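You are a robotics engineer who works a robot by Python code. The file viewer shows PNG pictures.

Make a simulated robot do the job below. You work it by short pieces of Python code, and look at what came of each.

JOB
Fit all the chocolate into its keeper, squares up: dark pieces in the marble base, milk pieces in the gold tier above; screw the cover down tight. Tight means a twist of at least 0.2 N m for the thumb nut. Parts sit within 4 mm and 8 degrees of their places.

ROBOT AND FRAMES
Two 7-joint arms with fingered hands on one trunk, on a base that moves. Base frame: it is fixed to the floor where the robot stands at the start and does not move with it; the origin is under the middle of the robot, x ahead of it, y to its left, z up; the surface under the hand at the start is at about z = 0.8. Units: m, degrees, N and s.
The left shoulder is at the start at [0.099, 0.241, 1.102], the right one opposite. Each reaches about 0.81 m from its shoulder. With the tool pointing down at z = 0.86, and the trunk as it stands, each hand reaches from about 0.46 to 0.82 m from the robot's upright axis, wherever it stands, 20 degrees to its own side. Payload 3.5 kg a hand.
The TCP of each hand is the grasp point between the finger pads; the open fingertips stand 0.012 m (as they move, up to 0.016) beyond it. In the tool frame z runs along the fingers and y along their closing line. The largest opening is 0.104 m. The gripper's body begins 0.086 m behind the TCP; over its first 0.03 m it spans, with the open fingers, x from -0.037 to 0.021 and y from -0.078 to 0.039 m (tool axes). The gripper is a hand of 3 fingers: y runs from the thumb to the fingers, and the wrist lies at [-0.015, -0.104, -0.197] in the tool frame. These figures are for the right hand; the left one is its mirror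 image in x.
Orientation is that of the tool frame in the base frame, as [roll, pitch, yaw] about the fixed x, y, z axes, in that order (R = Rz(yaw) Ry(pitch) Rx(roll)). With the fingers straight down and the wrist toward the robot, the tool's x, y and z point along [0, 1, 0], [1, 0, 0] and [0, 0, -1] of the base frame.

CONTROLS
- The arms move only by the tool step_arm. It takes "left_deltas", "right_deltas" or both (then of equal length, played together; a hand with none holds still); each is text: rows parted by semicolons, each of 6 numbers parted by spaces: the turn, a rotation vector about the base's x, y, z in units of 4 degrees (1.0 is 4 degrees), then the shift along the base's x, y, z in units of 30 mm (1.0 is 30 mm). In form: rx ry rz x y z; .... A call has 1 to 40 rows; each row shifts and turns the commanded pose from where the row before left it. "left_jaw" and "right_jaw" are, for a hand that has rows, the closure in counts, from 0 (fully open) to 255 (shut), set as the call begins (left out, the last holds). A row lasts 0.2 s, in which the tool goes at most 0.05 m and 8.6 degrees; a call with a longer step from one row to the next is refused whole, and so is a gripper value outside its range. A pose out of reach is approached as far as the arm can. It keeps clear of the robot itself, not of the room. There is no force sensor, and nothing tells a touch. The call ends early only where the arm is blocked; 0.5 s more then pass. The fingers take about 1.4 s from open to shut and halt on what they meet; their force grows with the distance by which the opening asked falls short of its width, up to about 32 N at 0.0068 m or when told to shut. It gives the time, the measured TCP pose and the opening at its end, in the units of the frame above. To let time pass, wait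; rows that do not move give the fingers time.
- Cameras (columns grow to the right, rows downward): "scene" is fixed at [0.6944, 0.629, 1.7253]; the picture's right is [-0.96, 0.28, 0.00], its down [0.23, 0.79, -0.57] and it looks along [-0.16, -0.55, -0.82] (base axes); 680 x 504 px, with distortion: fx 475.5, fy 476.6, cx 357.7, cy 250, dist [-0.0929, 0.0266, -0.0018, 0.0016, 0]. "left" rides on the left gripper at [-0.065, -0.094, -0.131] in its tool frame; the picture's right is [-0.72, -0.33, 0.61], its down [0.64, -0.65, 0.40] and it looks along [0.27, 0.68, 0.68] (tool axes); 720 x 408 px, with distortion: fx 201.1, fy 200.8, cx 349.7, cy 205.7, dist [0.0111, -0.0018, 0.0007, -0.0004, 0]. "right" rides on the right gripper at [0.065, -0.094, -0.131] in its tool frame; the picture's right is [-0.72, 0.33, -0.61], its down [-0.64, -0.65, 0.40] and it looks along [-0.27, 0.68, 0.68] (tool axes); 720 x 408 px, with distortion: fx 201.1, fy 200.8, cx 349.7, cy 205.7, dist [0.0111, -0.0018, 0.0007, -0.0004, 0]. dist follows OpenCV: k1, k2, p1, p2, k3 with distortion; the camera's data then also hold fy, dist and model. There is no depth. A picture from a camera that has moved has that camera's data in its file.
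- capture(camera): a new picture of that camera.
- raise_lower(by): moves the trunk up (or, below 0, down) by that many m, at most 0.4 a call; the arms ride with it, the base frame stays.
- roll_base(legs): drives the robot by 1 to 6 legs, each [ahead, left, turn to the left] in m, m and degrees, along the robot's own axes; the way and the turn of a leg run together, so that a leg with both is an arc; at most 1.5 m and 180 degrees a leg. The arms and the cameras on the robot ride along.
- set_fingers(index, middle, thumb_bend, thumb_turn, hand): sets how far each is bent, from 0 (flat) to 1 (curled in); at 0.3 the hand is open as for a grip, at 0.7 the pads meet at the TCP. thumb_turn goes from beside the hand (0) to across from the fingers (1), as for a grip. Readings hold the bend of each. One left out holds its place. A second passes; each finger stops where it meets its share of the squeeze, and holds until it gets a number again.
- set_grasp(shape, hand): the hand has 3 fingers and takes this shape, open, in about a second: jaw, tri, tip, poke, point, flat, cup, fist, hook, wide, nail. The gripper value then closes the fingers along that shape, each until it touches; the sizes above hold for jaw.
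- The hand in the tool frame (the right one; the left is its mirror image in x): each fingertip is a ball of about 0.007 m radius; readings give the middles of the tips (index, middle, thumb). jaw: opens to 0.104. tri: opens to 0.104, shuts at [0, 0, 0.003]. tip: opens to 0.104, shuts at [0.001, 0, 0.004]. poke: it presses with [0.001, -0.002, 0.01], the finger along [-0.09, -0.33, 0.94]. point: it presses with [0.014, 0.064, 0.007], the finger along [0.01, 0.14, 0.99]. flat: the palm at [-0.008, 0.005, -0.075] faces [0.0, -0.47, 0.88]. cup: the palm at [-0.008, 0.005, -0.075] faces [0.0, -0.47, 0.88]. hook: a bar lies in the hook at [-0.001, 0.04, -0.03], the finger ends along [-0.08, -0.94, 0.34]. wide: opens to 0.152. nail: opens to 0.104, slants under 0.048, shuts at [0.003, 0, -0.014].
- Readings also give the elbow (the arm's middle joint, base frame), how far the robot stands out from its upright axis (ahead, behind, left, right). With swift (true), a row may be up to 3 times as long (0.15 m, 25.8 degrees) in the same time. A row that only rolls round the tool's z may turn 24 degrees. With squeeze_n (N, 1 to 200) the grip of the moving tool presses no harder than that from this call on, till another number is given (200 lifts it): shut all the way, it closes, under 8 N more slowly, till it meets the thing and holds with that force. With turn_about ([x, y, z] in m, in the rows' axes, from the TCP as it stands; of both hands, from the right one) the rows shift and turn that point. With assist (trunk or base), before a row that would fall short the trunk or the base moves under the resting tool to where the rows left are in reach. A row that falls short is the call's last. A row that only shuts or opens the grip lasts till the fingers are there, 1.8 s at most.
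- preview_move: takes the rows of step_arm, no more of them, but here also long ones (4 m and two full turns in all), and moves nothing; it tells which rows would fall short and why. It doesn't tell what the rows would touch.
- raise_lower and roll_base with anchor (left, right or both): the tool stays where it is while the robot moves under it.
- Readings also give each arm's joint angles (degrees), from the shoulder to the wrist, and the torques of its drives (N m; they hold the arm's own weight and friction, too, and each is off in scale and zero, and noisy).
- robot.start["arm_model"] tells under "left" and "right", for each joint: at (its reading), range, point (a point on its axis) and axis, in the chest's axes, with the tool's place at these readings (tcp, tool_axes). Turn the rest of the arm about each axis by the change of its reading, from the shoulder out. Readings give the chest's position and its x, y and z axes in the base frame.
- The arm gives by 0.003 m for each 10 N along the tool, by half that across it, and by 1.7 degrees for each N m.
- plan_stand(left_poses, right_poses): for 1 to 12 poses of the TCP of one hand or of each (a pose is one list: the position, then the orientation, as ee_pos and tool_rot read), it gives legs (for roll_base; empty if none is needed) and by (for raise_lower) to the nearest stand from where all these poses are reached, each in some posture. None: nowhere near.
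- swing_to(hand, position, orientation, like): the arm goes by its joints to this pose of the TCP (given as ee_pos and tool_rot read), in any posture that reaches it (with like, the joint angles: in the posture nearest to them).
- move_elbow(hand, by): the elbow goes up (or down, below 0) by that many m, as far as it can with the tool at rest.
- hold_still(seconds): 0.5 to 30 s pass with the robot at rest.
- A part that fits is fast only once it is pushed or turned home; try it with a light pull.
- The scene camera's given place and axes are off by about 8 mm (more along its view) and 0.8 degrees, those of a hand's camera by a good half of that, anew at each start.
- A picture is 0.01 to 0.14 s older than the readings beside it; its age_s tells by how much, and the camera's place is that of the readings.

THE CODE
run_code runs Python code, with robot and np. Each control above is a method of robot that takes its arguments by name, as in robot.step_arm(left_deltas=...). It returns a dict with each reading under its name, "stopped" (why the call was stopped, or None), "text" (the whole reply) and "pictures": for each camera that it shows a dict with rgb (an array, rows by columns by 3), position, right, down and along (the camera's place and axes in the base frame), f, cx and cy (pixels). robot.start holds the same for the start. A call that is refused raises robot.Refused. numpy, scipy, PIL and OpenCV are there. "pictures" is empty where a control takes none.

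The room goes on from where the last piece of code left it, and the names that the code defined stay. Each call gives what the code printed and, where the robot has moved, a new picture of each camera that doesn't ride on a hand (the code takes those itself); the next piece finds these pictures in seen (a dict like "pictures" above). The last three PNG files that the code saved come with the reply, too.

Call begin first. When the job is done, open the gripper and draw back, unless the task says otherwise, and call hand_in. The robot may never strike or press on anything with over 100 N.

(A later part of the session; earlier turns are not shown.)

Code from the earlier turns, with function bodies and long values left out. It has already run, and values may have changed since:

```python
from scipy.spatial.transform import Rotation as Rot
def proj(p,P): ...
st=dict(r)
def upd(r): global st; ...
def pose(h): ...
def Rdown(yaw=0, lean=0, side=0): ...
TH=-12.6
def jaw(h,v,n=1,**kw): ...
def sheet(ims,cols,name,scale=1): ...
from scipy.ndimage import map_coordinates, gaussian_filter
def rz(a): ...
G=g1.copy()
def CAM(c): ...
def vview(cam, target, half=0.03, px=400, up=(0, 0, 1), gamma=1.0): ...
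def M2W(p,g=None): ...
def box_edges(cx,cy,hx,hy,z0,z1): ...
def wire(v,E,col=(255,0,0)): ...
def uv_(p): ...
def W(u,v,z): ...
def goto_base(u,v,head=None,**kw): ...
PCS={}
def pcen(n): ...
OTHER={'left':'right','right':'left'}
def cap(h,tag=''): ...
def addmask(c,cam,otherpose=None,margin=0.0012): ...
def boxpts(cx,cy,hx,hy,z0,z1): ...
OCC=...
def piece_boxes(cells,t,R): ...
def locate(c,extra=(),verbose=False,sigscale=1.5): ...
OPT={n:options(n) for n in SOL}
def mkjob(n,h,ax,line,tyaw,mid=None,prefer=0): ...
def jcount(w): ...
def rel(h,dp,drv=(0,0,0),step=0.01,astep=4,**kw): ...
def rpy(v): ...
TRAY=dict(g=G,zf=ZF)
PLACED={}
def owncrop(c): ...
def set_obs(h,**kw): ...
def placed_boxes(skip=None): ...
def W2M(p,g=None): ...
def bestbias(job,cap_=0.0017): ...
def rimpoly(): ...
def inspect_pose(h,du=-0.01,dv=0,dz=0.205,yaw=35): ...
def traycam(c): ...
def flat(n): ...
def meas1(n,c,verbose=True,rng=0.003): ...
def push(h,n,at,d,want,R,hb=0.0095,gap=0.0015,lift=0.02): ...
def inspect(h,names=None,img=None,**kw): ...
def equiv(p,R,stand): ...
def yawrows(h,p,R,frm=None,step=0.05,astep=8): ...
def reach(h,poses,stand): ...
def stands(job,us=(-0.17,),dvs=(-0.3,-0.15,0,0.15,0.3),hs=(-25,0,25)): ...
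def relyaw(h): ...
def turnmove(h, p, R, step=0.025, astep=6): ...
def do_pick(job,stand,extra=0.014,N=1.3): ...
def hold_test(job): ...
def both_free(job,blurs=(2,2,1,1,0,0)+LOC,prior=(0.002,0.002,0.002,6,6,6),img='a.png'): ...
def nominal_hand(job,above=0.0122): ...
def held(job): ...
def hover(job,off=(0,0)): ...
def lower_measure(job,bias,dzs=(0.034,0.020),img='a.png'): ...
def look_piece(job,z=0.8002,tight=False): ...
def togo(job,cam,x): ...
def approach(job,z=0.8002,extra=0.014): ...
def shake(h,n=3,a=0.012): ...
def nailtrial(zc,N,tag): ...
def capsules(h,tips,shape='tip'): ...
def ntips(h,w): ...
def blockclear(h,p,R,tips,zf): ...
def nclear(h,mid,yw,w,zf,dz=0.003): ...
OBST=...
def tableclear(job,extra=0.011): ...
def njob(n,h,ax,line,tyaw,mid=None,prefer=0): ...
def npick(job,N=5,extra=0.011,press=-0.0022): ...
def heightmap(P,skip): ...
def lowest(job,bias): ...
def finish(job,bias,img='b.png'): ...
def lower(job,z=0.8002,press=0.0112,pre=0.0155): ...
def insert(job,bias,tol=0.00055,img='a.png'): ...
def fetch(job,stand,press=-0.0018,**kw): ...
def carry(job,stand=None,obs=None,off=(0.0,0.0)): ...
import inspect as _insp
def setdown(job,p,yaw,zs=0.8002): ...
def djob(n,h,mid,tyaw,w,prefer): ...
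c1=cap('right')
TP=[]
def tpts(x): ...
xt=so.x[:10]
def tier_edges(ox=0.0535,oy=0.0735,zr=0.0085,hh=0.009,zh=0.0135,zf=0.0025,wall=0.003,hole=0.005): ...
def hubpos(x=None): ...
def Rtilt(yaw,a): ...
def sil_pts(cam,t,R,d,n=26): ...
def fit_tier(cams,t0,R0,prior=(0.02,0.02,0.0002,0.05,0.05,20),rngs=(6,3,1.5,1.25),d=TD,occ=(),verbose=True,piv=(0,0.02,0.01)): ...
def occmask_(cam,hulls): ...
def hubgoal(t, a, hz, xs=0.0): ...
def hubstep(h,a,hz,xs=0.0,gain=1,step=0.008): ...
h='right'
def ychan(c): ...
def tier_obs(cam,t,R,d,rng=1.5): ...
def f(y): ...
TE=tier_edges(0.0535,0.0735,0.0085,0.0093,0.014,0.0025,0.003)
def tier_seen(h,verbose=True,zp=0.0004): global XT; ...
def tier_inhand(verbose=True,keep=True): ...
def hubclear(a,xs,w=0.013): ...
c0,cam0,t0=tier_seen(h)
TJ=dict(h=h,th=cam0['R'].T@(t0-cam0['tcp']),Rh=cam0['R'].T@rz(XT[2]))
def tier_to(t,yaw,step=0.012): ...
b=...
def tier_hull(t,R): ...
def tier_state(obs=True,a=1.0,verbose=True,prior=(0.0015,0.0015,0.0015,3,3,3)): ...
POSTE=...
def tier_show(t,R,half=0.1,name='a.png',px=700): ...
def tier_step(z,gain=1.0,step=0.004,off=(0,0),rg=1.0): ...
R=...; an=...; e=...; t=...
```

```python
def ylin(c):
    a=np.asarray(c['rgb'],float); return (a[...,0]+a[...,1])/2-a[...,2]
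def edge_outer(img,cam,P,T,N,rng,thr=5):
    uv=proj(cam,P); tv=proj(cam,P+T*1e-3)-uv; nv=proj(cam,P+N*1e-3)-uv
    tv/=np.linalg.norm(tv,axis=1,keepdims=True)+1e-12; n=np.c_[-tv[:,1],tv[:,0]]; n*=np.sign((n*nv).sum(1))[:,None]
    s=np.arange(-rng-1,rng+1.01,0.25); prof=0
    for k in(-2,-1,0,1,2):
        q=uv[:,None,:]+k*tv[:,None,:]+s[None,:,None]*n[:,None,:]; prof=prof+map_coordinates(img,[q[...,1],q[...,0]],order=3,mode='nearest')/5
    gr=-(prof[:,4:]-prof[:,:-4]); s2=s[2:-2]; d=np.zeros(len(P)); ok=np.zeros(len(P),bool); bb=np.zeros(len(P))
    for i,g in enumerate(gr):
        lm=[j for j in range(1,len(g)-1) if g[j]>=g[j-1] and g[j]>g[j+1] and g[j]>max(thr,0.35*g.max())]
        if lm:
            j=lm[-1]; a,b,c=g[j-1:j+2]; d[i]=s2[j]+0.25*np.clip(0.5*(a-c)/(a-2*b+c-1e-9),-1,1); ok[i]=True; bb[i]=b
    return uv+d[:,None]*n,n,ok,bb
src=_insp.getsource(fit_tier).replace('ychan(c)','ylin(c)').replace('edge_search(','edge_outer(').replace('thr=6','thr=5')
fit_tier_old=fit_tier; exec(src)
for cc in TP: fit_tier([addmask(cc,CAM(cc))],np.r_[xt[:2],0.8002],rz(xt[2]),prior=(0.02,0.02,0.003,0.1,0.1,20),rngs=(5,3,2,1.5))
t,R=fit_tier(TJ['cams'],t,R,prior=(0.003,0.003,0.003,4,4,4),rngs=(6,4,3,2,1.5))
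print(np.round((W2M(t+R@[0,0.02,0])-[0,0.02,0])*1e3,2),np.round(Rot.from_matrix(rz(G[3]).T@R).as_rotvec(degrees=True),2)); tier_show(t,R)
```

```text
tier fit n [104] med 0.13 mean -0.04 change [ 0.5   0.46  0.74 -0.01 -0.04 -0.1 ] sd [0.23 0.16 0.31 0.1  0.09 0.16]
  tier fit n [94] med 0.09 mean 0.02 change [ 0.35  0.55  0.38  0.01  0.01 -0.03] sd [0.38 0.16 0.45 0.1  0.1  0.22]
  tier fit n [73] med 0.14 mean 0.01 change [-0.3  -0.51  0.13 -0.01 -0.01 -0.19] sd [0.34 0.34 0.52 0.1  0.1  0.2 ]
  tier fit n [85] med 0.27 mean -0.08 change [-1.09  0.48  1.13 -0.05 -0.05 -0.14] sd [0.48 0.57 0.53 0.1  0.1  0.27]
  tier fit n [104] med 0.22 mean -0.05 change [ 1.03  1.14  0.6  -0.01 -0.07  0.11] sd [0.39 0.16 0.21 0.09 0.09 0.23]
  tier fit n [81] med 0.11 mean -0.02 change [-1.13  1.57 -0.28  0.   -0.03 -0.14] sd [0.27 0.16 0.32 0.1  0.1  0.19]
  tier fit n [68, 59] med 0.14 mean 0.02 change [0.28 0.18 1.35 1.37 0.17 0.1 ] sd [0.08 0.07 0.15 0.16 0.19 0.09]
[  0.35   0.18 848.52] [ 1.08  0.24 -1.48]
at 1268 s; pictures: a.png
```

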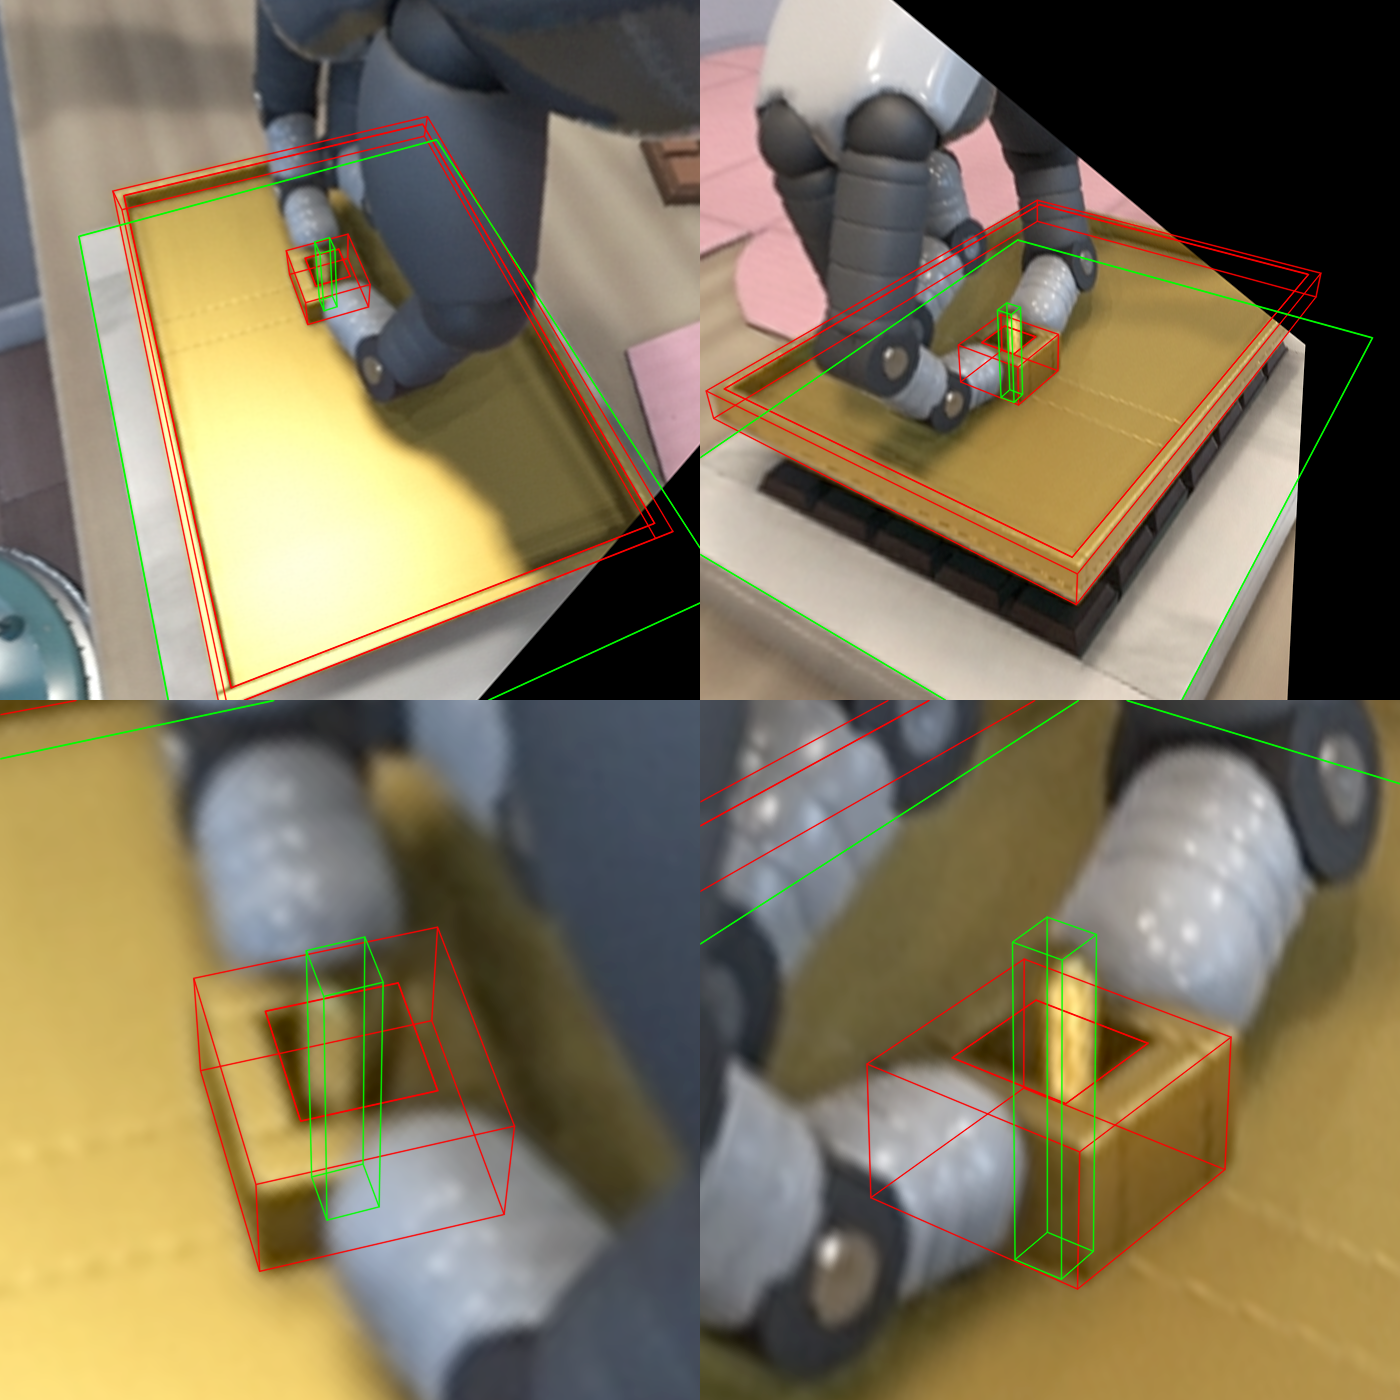

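```python
cam=TJ['cam']; TJ['th']=cam['R'].T@(t-cam['tcp']); TJ['Rh']=cam['R'].T@R
OFF=(-0.0003,0)
def ts(a=0.7):
    t,R,e,an=tier_state(a=a,verbose=False); print(np.round(e*1e3,2),np.round(an,1),st['right_width'],np.round(TJ['th']*1e3,1)); return t,R,e,an
for it in range(6):
    tier_step(0.8462,0.8,step=0.002,off=OFF); t,R,e,an=ts()
    if abs(e[:2]-OFF).max()<0.00045 and abs(an).max()<0.8: break
for z in(0.843,0.8405):
    tier_step(z,1,step=0.0012,off=OFF); t,R,e,an=ts()
    if e[2]>z+0.0014: print('blocked?'); break
tier_show(t,R)
```

```text
[  0.41   0.6  846.88] [ 0.3  0.3 -0. ] 0.0135 [  4.6 -20.3  -1.2]
[ -0.14   0.34 846.65] [ 0.1 -0.2  0. ] 0.0135 [  4.6 -20.3  -0.9]
[  0.23   0.38 841.52] [-0.3  1.1  2.8] 0.0137 [  3.7 -20.4  -1.3]
[  0.     0.17 841.18] [ 0.1 -0.6  0.8] 0.0137 [  3.2 -20.4  -1.4]
at 1271 s; pictures: scene, a.png
```

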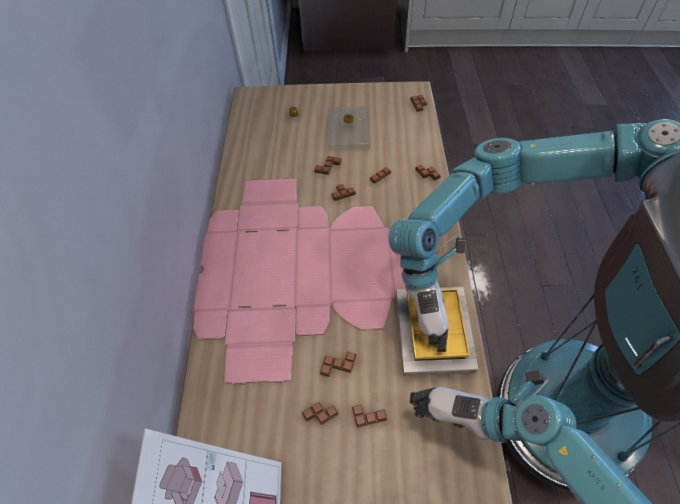

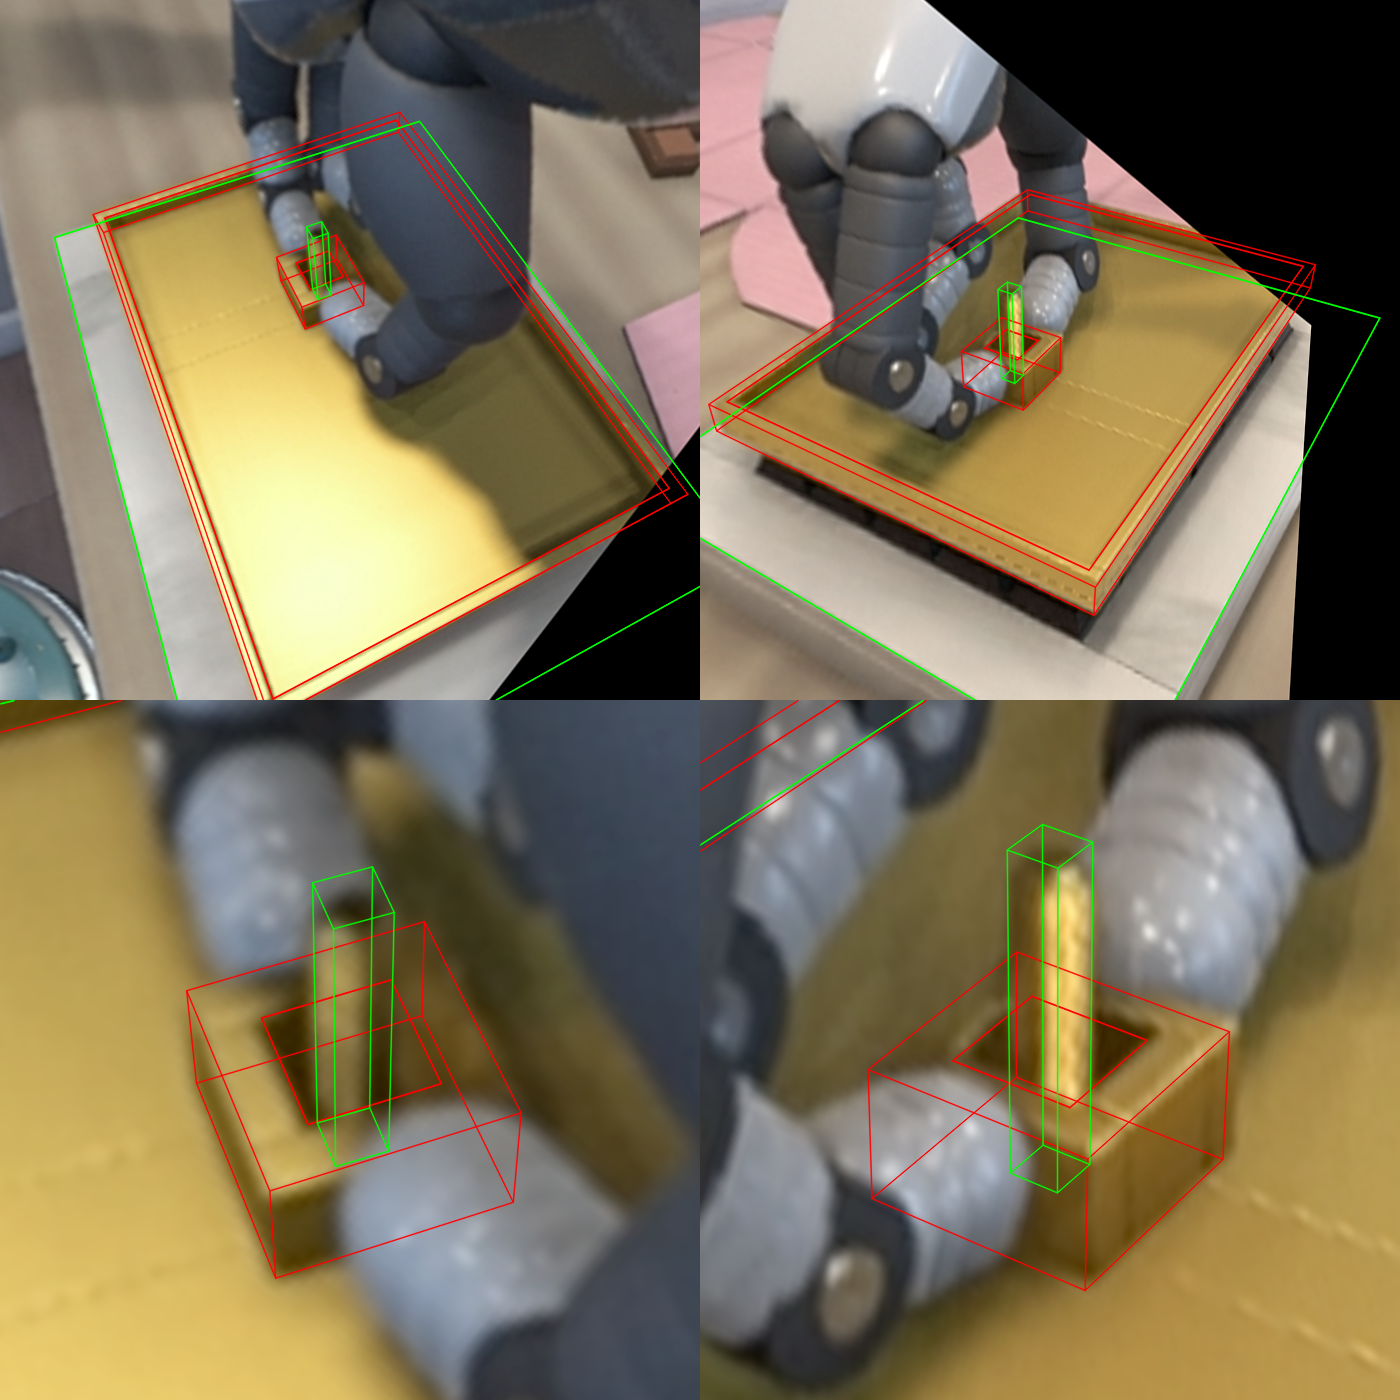

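```python
OFF=(0,0.0001)
for z in(0.838,0.835,0.8328,0.8315):
    tier_step(z,1,step=0.0012,off=OFF,rg=0.5); t,R,e,an=ts()
    if e[2]>z+0.0016: print('blocked?'); break
tier_show(t,R)
```

```text
[ -0.04   0.17 838.01] [ 0.  -0.4  1. ] 0.0137 [  3.  -20.4  -1.6]
[ -0.07   0.14 836.15] [-0.   0.1  0.6] 0.0137 [  3.  -20.4  -1.7]
[ -0.11   0.02 832.85] [ 0.1 -0.2  0.1] 0.0138 [  2.8 -20.4  -1.8]
[ -0.16   0.09 832.28] [ 0.3 -0.2  0.2] 0.0136 [  2.7 -20.2  -1.9]
at 1274 s; pictures: scene, a.png
```

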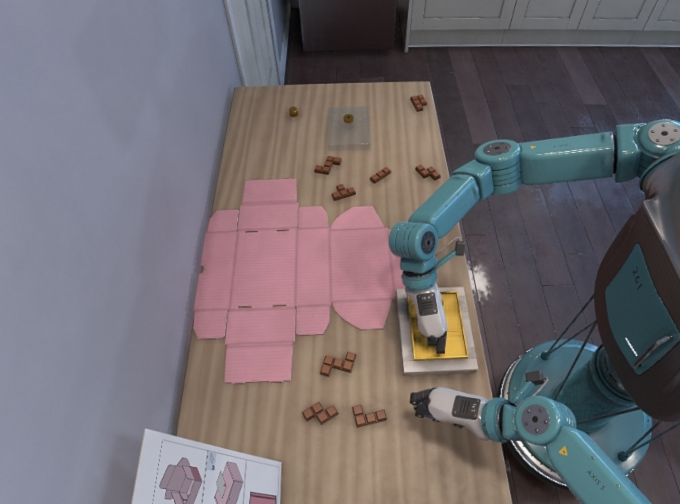

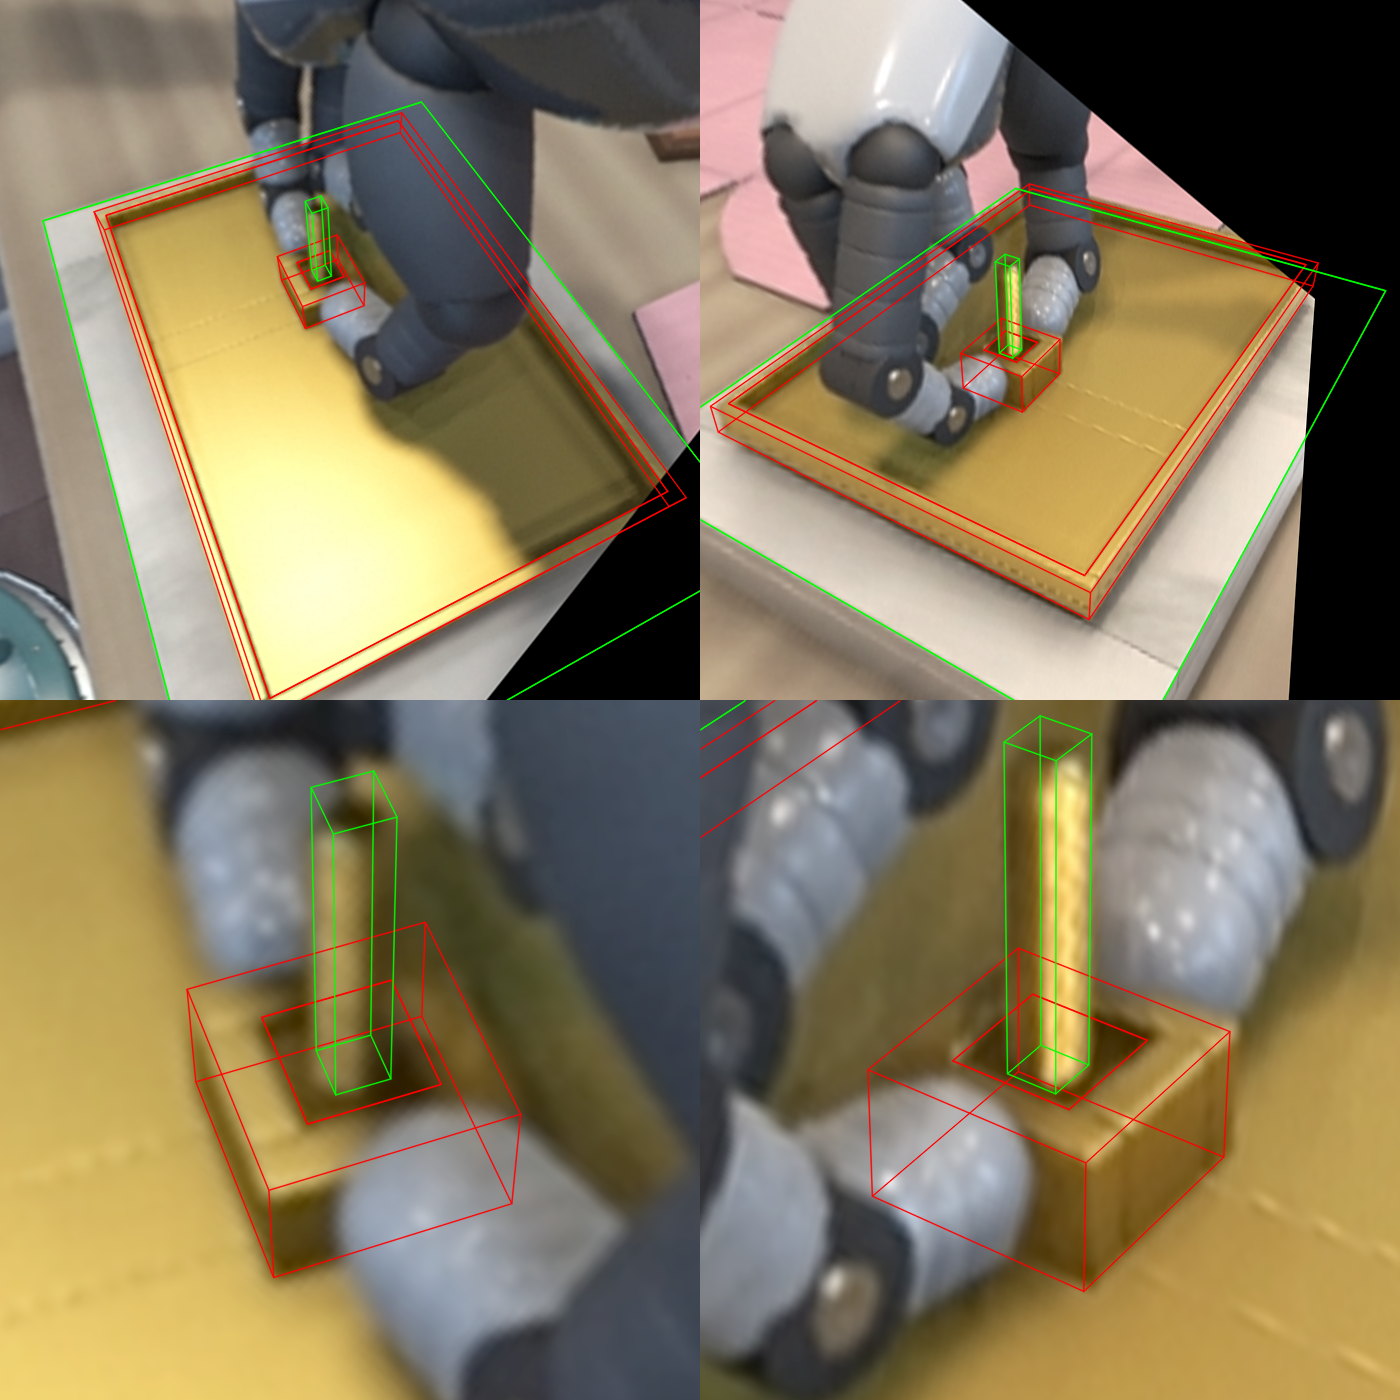

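```python
rel(h,[0,0,-0.0015],step=0.0008); t,R,e,an=ts(a=0)
rel(h,[0,0,0.001],step=0.001); jaw(h,jcount(0.029)); upd(robot.hold_still(seconds=0.6))
rel(h,[0,0,0.01],step=0.003); rel(h,[0,0,0.055],step=0.008)
TT=(t,R)
cs=[cap('left')]
p,Rr=inspect_pose(h,du=-0.035,dv=-0.035,dz=0.215,yaw=30); turnmove(h,p,Rr); cs.append(cap(h))
for c in cs: locate(c,[tier_hull(*TT)],True)
cams=[addmask(c,CAM(c)) for c in cs]; t,R=fit_tier(cams,*TT,prior=(0.003,0.003,0.003,4,4,4),rngs=(5,3,2,1.5)); TT=(t,R)
print(np.round((W2M(t+R@[0,0.02,0])-[0,0.02,0])*1e3,2),np.round(Rot.from_matrix(rz(G[3]).T@R).as_rotvec(degrees=True),2))
TJ['cams']=cams; tier_show(t,R)
```

```text
[ -0.11   0.04 831.49] [ 0.2 -0.3  0.1] 0.0136 [  2.7 -20.2  -1.9]
left loc n 49 med 0.05 nz [ 0.93  0.37 -0.13] [-0.01 -0.01  0.08] sd [0.15 0.24 0.4 ]
right loc n 108 med 0.07 nz [-0.52 -0.56 -0.63] [0.01 0.01 0.06] sd [0.16 0.17 0.16]
  tier fit n [94, 104] med 0.13 mean 0.08 change [ 0.08 -0.36 -0.37  0.26  0.1  -0.06] sd [0.06 0.09 0.12 0.15 0.17 0.07]
[ -0.05  -0.28 831.13] [ 0.48 -0.17  0.05]
at 1283 s; pictures: scene, a.png
```

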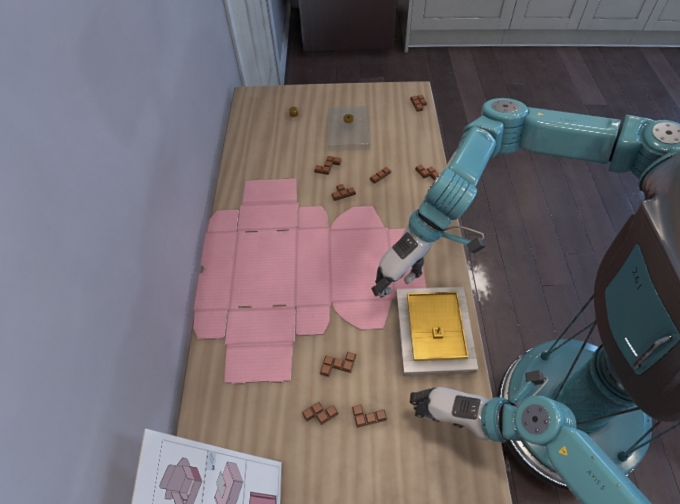

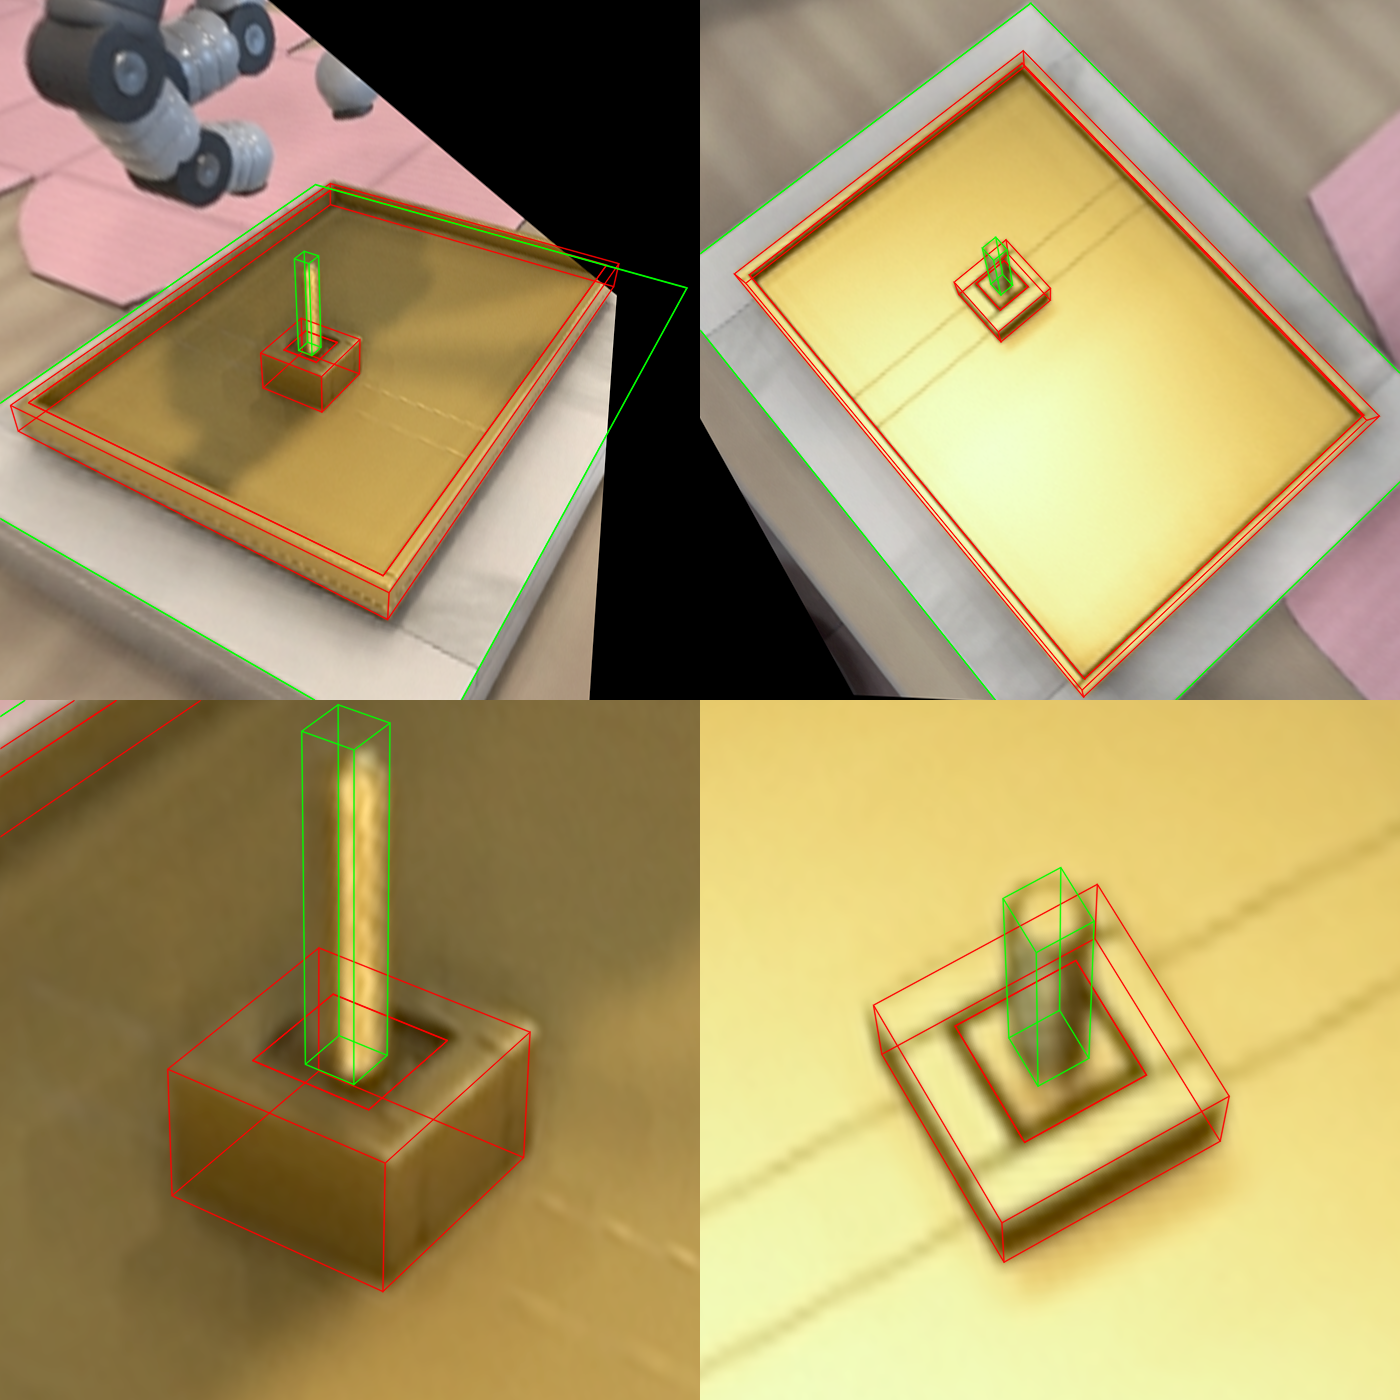

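```python
DARK={k:v for k,v in PLACED.items()}
_locate=locate
def locate(c,extra=(),verbose=False,sigscale=1.5): return _locate(c,list(extra)+[tier_hull(*TT)],verbose,sigscale)
def set_tray():
    t,R=TT; g=G.copy(); g[:2]=t[:2]; g[3]=np.degrees(np.arctan2(R[1,0],R[0,0]))
    TRAY.update(g=g,zf=0.8337,rim=0.8397,outer=(0.0535,0.0735),pref='m')
set_tray(); HUB=0.0093; WALL=[0.0505,0.0705]
OCC=[M2W(boxpts(0,0.02,0.0095,0.0095,0.8337,0.8457)),OCC[2]]
OBST.pop('tier'); OBST['marble']=(OBST['marble'][0],OBST['marble'][1],OBST['marble'][2],0.845)
for n in ['mZ2','mS1','mZ1','mT','mL','mP','mS2','mI']:
    print(n,np.round(uv_(pcen(n)),3))
    for o in OPT[n]:
        if o['n']>2: continue
        s='   %s %2d n%d off %2.0f fingers %s:'%('ij'[o['ax']],o['line'],o['n'],o['off'],o['f'])
        for hh,ty in ([('right',0),('left',0)] if o['ax']==0 else [('right',90),('left',-90)]):
            j=mkjob(n,hh,'ij'[o['ax']],o['line'],ty,None,20 if hh=='right' else -20)
            s+='  %s pick %4.0f rod %2.0f'%(hh[0],j['pickyaw'],1e3*nclear(hh,o['mid'],ty,j['w'],0.8337))
        print(s)
```

```text
mZ2 [ 0.567 -0.12 ]
   i  0 n2 off 16 fingers [(-3, 0), (0, 0)]:  r pick  -17 rod -0  l pick  -17 rod -10
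   i  2 n2 off 16 fingers [(-2, 2), (1, 2)]:  r pick  -17 rod -8  l pick  -17 rod  2
   j -2 n1 off 16 fingers [(-2, -1), (-2, 1)]:  r pick   73 rod 11  l pick -107 rod 19
mS1 [0.6   0.527]
   i  0 n1 off 16 fingers [(0, 0), (2, 0)]:  r pick  -61 rod  0  l pick  -61 rod -0
   i  2 n1 off 16 fingers [(1, 2), (3, 2)]:  r pick  -61 rod  0  l pick  -61 rod  0
   j  1 n2 off  6 fingers [(1, -1), (1, 2)]:  r pick   29 rod  9  l pick   29 rod  9
   j  2 n2 off  6 fingers [(2, 0), (2, 3)]:  r pick   29 rod 20  l pick   29 rod 20
mZ1 [0.561 0.431]
   i -2 n1 off 16 fingers [(-3, -2), (-1, -2)]:  r pick  -20 rod 37  l pick  -20 rod 31
   i  0 n1 off 16 fingers [(-1, 0), (1, 0)]:  r pick  -20 rod  9  l pick  -20 rod -0
   j -2 n2 off 16 fingers [(-2, -3), (-2, 0)]:  r pick   70 rod 18  l pick -110 rod 18
   j -1 n1 off  0 fingers [(-1, -2), (-1, 0)]:  r pick   70 rod  1  l pick -110 rod  3
mT [ 0.531 -0.022]
   i  2 n1 off 11 fingers [(0, 2), (2, 2)]:  r pick   18 rod  7  l pick   18 rod  7
   j  0 n1 off 16 fingers [(0, 2), (0, 4)]:  r pick  108 rod -9  l pick  -72 rod -10
   j  1 n2 off  0 fingers [(1, 1), (1, 4)]:  r pick  108 rod  4  l pick  -72 rod  3
   j  2 n1 off 16 fingers [(2, 2), (2, 4)]:  r pick  108 rod 18  l pick  -72 rod 18
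mL [0.51  0.539]
   i  1 n1 off 21 fingers [(-3, 1), (-1, 1)]:  r pick  -79 rod -7  l pick  -79 rod -10
   i  2 n1 off  1 fingers [(-3, 2), (-1, 2)]:  r pick  -79 rod  3  l pick  -79 rod  6
   i  3 n2 off 11 fingers [(-3, 3), (0, 3)]:  r pick  -79 rod 10  l pick  -79 rod 18
   j -1 n1 off 11 fingers [(-1, 2), (-1, 4)]:  r pick   11 rod  7  l pick -169 rod  3
mP [ 0.29  -0.362]
   i -2 n2 off 12 fingers [(0, -2), (3, -2)]:  r pick   12 rod 39  l pick   12 rod 39
   i -1 n2 off  0 fingers [(0, -1), (3, -1)]:  r pick   12 rod 27  l pick   12 rod 27
   i  0 n1 off 20 fingers [(1, 0), (3, 0)]:  r pick   12 rod  7  l pick   12 rod  7
   j  1 n2 off  8 fingers [(1, -3), (1, 0)]:  r pick  102 rod  6  l pick  -78 rod  7
mS2 [ 0.306 -0.077]
   i -3 n2 off  6 fingers [(-3, -3), (0, -3)]:  r pick  -62 rod 58  l pick  -62 rod 48
   i -2 n2 off  6 fingers [(-2, -2), (1, -2)]:  r pick  -62 rod 48  l pick  -62 rod 38
   j -2 n1 off 16 fingers [(-2, -4), (-2, -2)]:  r pick   28 rod 33  l pick   28 rod 29
   j -1 n2 off  0 fingers [(-1, -4), (-1, -1)]:  r pick   28 rod  8  l pick   28 rod  5
   j  0 n1 off 16 fingers [(0, -3), (0, -1)]:  r pick   28 rod -2  l pick   28 rod  0
mI [ 0.431 -0.075]
   j  0 n1 off 16 fingers [(0, -4), (0, -2)]:  r pick  -53 rod 14  l pick  -53 rod 18
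   j  1 n1 off  0 fingers [(1, -4), (1, -2)]:  r pick  -53 rod 19  l pick  -53 rod 20
   j  2 n1 off 16 fingers [(2, -4), (2, -2)]:  r pick  -53 rod 29  l pick  -53 rod 29
at 1283 s; pictures: none, as the robot has not moved
```

```python
def retier(cs,extra=(),verbose=True,other=None):
    global TT
    occ=[b for m in PLACED if m[0]=='m' for b in piece_boxes(PCS[m]['cells'],*PLACED[m])]+list(extra)+[OCC[1]]
    cams=[]
    for c in cs:
        if 'loc' not in c: locate(c,placed_boxes()+list(extra))
        cams.append(addmask(c,CAM(c),other if other is not None and c is not cs[0] else None))
    t,R=fit_tier(cams,*TT,prior=(0.0004,0.0004,0.0002,0.15,0.15,2),rngs=(3,2,1.5),occ=occ,verbose=False)
    if verbose: print('  tier',np.round((W2M(t+R@[0,0.02,0])-[0,0.02,0])*1e3,2),np.round(Rot.from_matrix(rz(G[3]).T@R).as_rotvec(degrees=True),2))
    return t,R
def usetier(t,R):
    global TT
    # the placed milk pieces ride with the tier
    t0,R0=TT; D=rz(np.degrees(np.arctan2(R[1,0],R[0,0])-np.arctan2(R0[1,0],R0[0,0])))
    for m in PLACED:
        if m[0]=='m': p,Q=PLACED[m]; PLACED[m]=(np.r_[(D@(p-t0))[:2]+t[:2],p[2]],D@Q)
    TT=(t,R); set_tray()
job=njob('mZ2','right','j',-2,90)
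stands(job,us=(-0.12,),dvs=(-0.1,0,0.1,0.2),hs=(0,))
fetch(job,(-0.12,-0.05,0))
c0=cap('right'); rel('right',[0,0,0.012],step=0.004); shake('right',2,0.008); upd(robot.hold_still(seconds=3)); c1=cap('right'); print(st['right_width'])
sheet([owncrop(job['c0']),owncrop(c0),owncrop(c1)],3,'hold.png',0.7)
```

```text
mZ2 right pickyaw 73 at [ 0.546 -0.134] near {'cover': -10.0} rod 11
mZ2 right pickyaw 73 [ 0.5462 -0.1342]
  u -0.12 head 0 [(-0.1, '-'), (0, 'ok'), (0.1, 'ok'), (0.2, 'ok')]
right at [0.4189 0.0813 0.9979] err mm [ 2.2  0.6 -2.1] deg [-0.4   0.08 -0.2 ]
base [-0.1192 -0.0447] -12.8
Traceback (most recent call last):
  File "code121", line 20, in <module>
    fetch(job,(-0.12,-0.05,0))
    ~~~~~^^^^^^^^^^^^^^^^^^^^^
  File "code70", line 32, in fetch
    goto_base(stand[0],stand[1],TH+stand[2]); npick(job,press=press,**kw)
                                              ~~~~~^^^^^^^^^^^^^^^^^^^^^^
  File "code68", line 26, in npick
    if cl and min(cl.values())<2: raise RuntimeError('things in the way %s'%cl)
                                  ^^^^^^^^^^^^^^^^^^^^^^^^^^^^^^^^^^^^^^^^^^^^^
RuntimeError: things in the way {'cover': -10.0}
at 1291 s; pictures: scene
```

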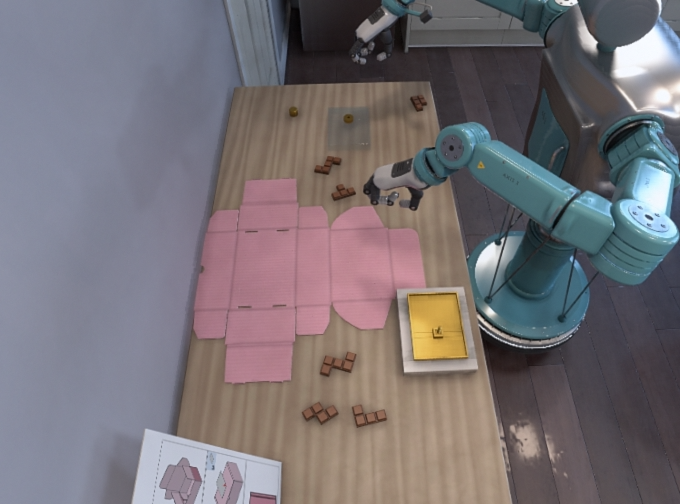

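```python
for hh,ty,pf in[('left',-90,-107),('left',-90,73),('right',90,-107)]:
    j=njob('mZ2',hh,'j',-2,ty,prefer=pf)
j=djob('mZ2','right',(-1,1),0,0.018,0)
j=djob('mZ2','right',(-1,1),45,0.031,30); j=djob('mZ2','right',(-1,1),-45,0.031,30)
print(PCS['mZ2'])if 0 else print(PCS['mZ2']['cells'],PCS['mZ2']['x'])
```

```text
mZ2 left pickyaw -107 at [ 0.546 -0.134] near {'cover': -8.8} rod 19
mZ2 left pickyaw 73 at [ 0.589 -0.105] near {} rod 19
mZ2 right pickyaw -107 at [ 0.589 -0.105] near {'cover': 10.4} rod 11
mZ2 right pickyaw -17 at [ 0.567 -0.12 ] near {} rod -11
mZ2 right pickyaw 28 at [ 0.567 -0.12 ] near {} rod -10
mZ2 right pickyaw 118 at [ 0.567 -0.12 ] near {} rod -1
[(0, 0), (0, 1), (1, 1), (0, -1), (-1, -1)] [  0.5276  -0.2407 150.191 ]
at 1291 s; pictures: none, as the robot has not moved
```

```python
job=djob('mZ2','right',(-1,1),0,0.018,0); npick(job,press=-0.0018)
h='right'; rel(h,[0,0,0.016],step=0.006)
p,R=pose(h); turnmove(h,W(0.48,0.06,p[2]),Rdown(TH-35),step=0.015); turnmove(h,W(0.41,0.04,p[2]),Rdown(TH-50),step=0.015); rel(h,[0,0,-0.016],step=0.006)
setdown(job,W(0.41,0.04,0),TH-50)
job=njob('mZ2','right','j',-2,90,prefer=40)
npick(job,press=-0.0018)
c0=cap('right'); rel('right',[0,0,0.012],step=0.004); shake('right',2,0.008); upd(robot.hold_still(seconds=3)); c1=cap('right'); print(st['right_width'])
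sheet([owncrop(job['c0']),owncrop(c0),owncrop(c1)],3,'hold.png',0.7)
```

```text
mZ2 right pickyaw -17 at [ 0.567 -0.12 ] near {} rod -11
piece [  0.5277  -0.2392   0.8004 149.9387] spread [0.7 1.3 0.2 0.2] rms 3.6
down: above -2.9 xy [-0.6 -1. ] w 28.6 tries 2
widths 13.5 13.4 13.4 (piece 18.8)
Traceback (most recent call last):
  File "code123", line 3, in <module>
    p,R=pose(h); turnmove(h,W(0.48,0.06,p[2]),Rdown(TH-35),step=0.015); turnmove(h,W(0.41,0.04,p[2]),Rdown(TH-50),step=0.015); rel(h,[0,0,-0.016],step=0.006)
                 ~~~~~~~~^^^^^^^^^^^^^^^^^^^^^^^^^^^^^^^^^^^^^^^^^^^^^
  File "code58", line 11, in turnmove
    if 'every row' not in t: raise RuntimeError(t)
                             ^^^^^^^^^^^^^^^^^^^^^
RuntimeError: right hand would fall short: row 14 (row 14: joint 2 at its end (1 is at the shoulder); short by 0.014 m and 1.0 degrees; the last pose is in reach with the trunk moved by -0.1 m; with assist the robot looks for a place from which the rows are in reach)
right fingertips at the last pose, as now bent (base frame): [[0.495, -0.054, 0.834], [0.476, -0.05, 0.878], [0.475, -0.032, 0.836]]
at 1309 s; pictures: scene, hold.png
```

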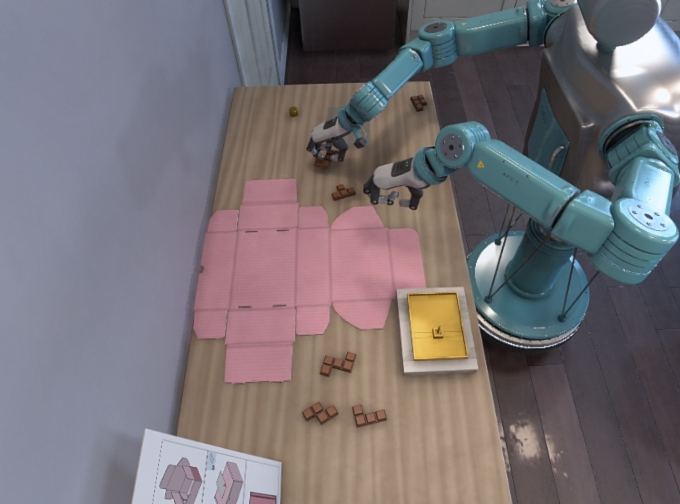

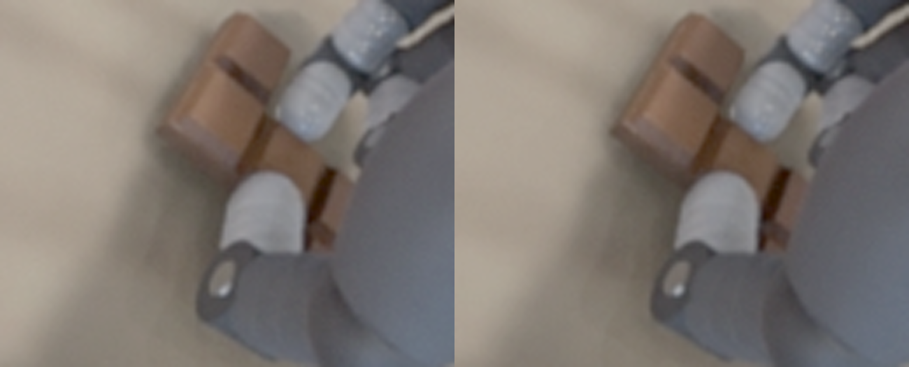

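```python
rel(h,[0,0,0.012],step=0.006); goto_base(-0.16,0.14); held(job)
p,R=pose(h); turnmove(h,W(0.41,0.04,p[2]),Rdown(TH-50),step=0.015); rel(h,[0,0,-0.028],step=0.006)
setdown(job,W(0.41,0.04,0),TH-50)
job=njob('mZ2','right','j',-2,90,prefer=40)
npick(job,press=-0.0018)
c0=cap('right'); rel('right',[0,0,0.012],step=0.004); shake('right',2,0.008); upd(robot.hold_still(seconds=3)); c1=cap('right'); print(st['right_width'])
sheet([owncrop(job['c0']),owncrop(c0),owncrop(c1)],3,'hold.png',0.7)
```

```text
base [-0.1577  0.1437] -13.0
right at [ 0.4085 -0.0507  0.7985] err mm [-0.4 -0.3  0.8] deg [0.31 0.05 0.  ]
mZ2 right pickyaw 40 at [0.386 0.041] near {} rod 11
right at [ 0.4095 -0.0502  0.8918] err mm [ 2.2 -0.1 -2.4] deg [ 0.09  0.05 -0.  ]
piece [  0.4071  -0.0483   0.8009 119.1133] spread [0.8 1.3 0.3 0.2] rms 3.7
down: above -2.3 xy [-0.3  0.6] w 29.6 tries 1
widths 13.4 13.1 12.6 (piece 18.8)
0.0126
at 1345 s; pictures: scene, hold.png
```

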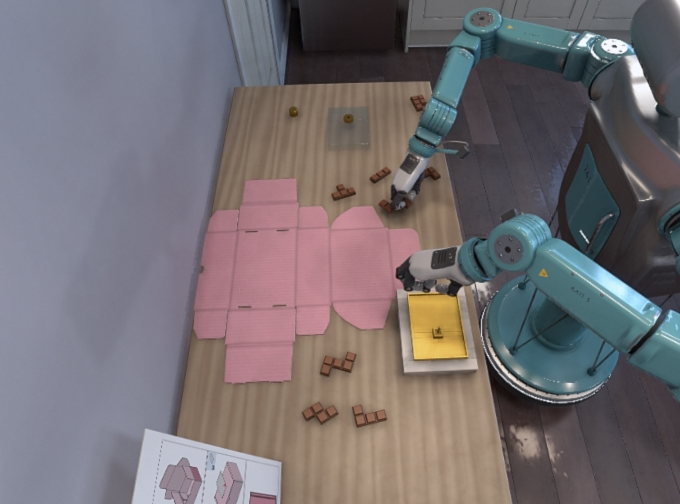

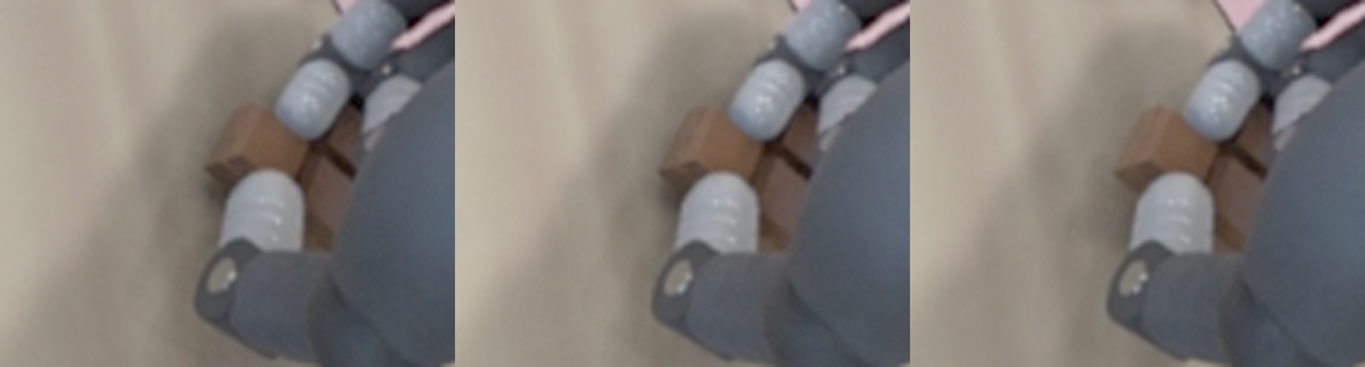

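```python
bias=bestbias(job,0.0013)
carry(job,obs=dict(du=-0.02,dv=0.16,dz=0.165,yaw=52,lean=12))
lower_measure(job,bias)
retier([job['c1'],job['c2']],piece_boxes(PCS[job['n']]['cells'],*job['seen']),other=(job['cam']['tcp'],job['cam']['R']));
```

```text
bias [0. 0.] {'wall': np.float64(1.1), 'post': np.float64(1.3)}
base [-0.1722  0.4187] -11.7
  kept [ 2.5  0.7 32.6] [ 0.1 -0.1 -0. ]  seen [ 3.1 -0.8 32.5] [-1.9  0.9  1.8] rms [3.5, 5.1] w 0.0125 loc 68 72
  kept [-0.2 -1.  20.3] [-0.2 -0.3  0. ]  seen [-0.3 -1.4 20. ] [-0.8  0.1 -0. ] rms [3.5, 4.9] w 0.0125 loc 53 68
  tier [  0.15  -0.53 831.29] [ 0.35 -0.14  0.02]
at 1359 s; pictures: scene, a.png
```

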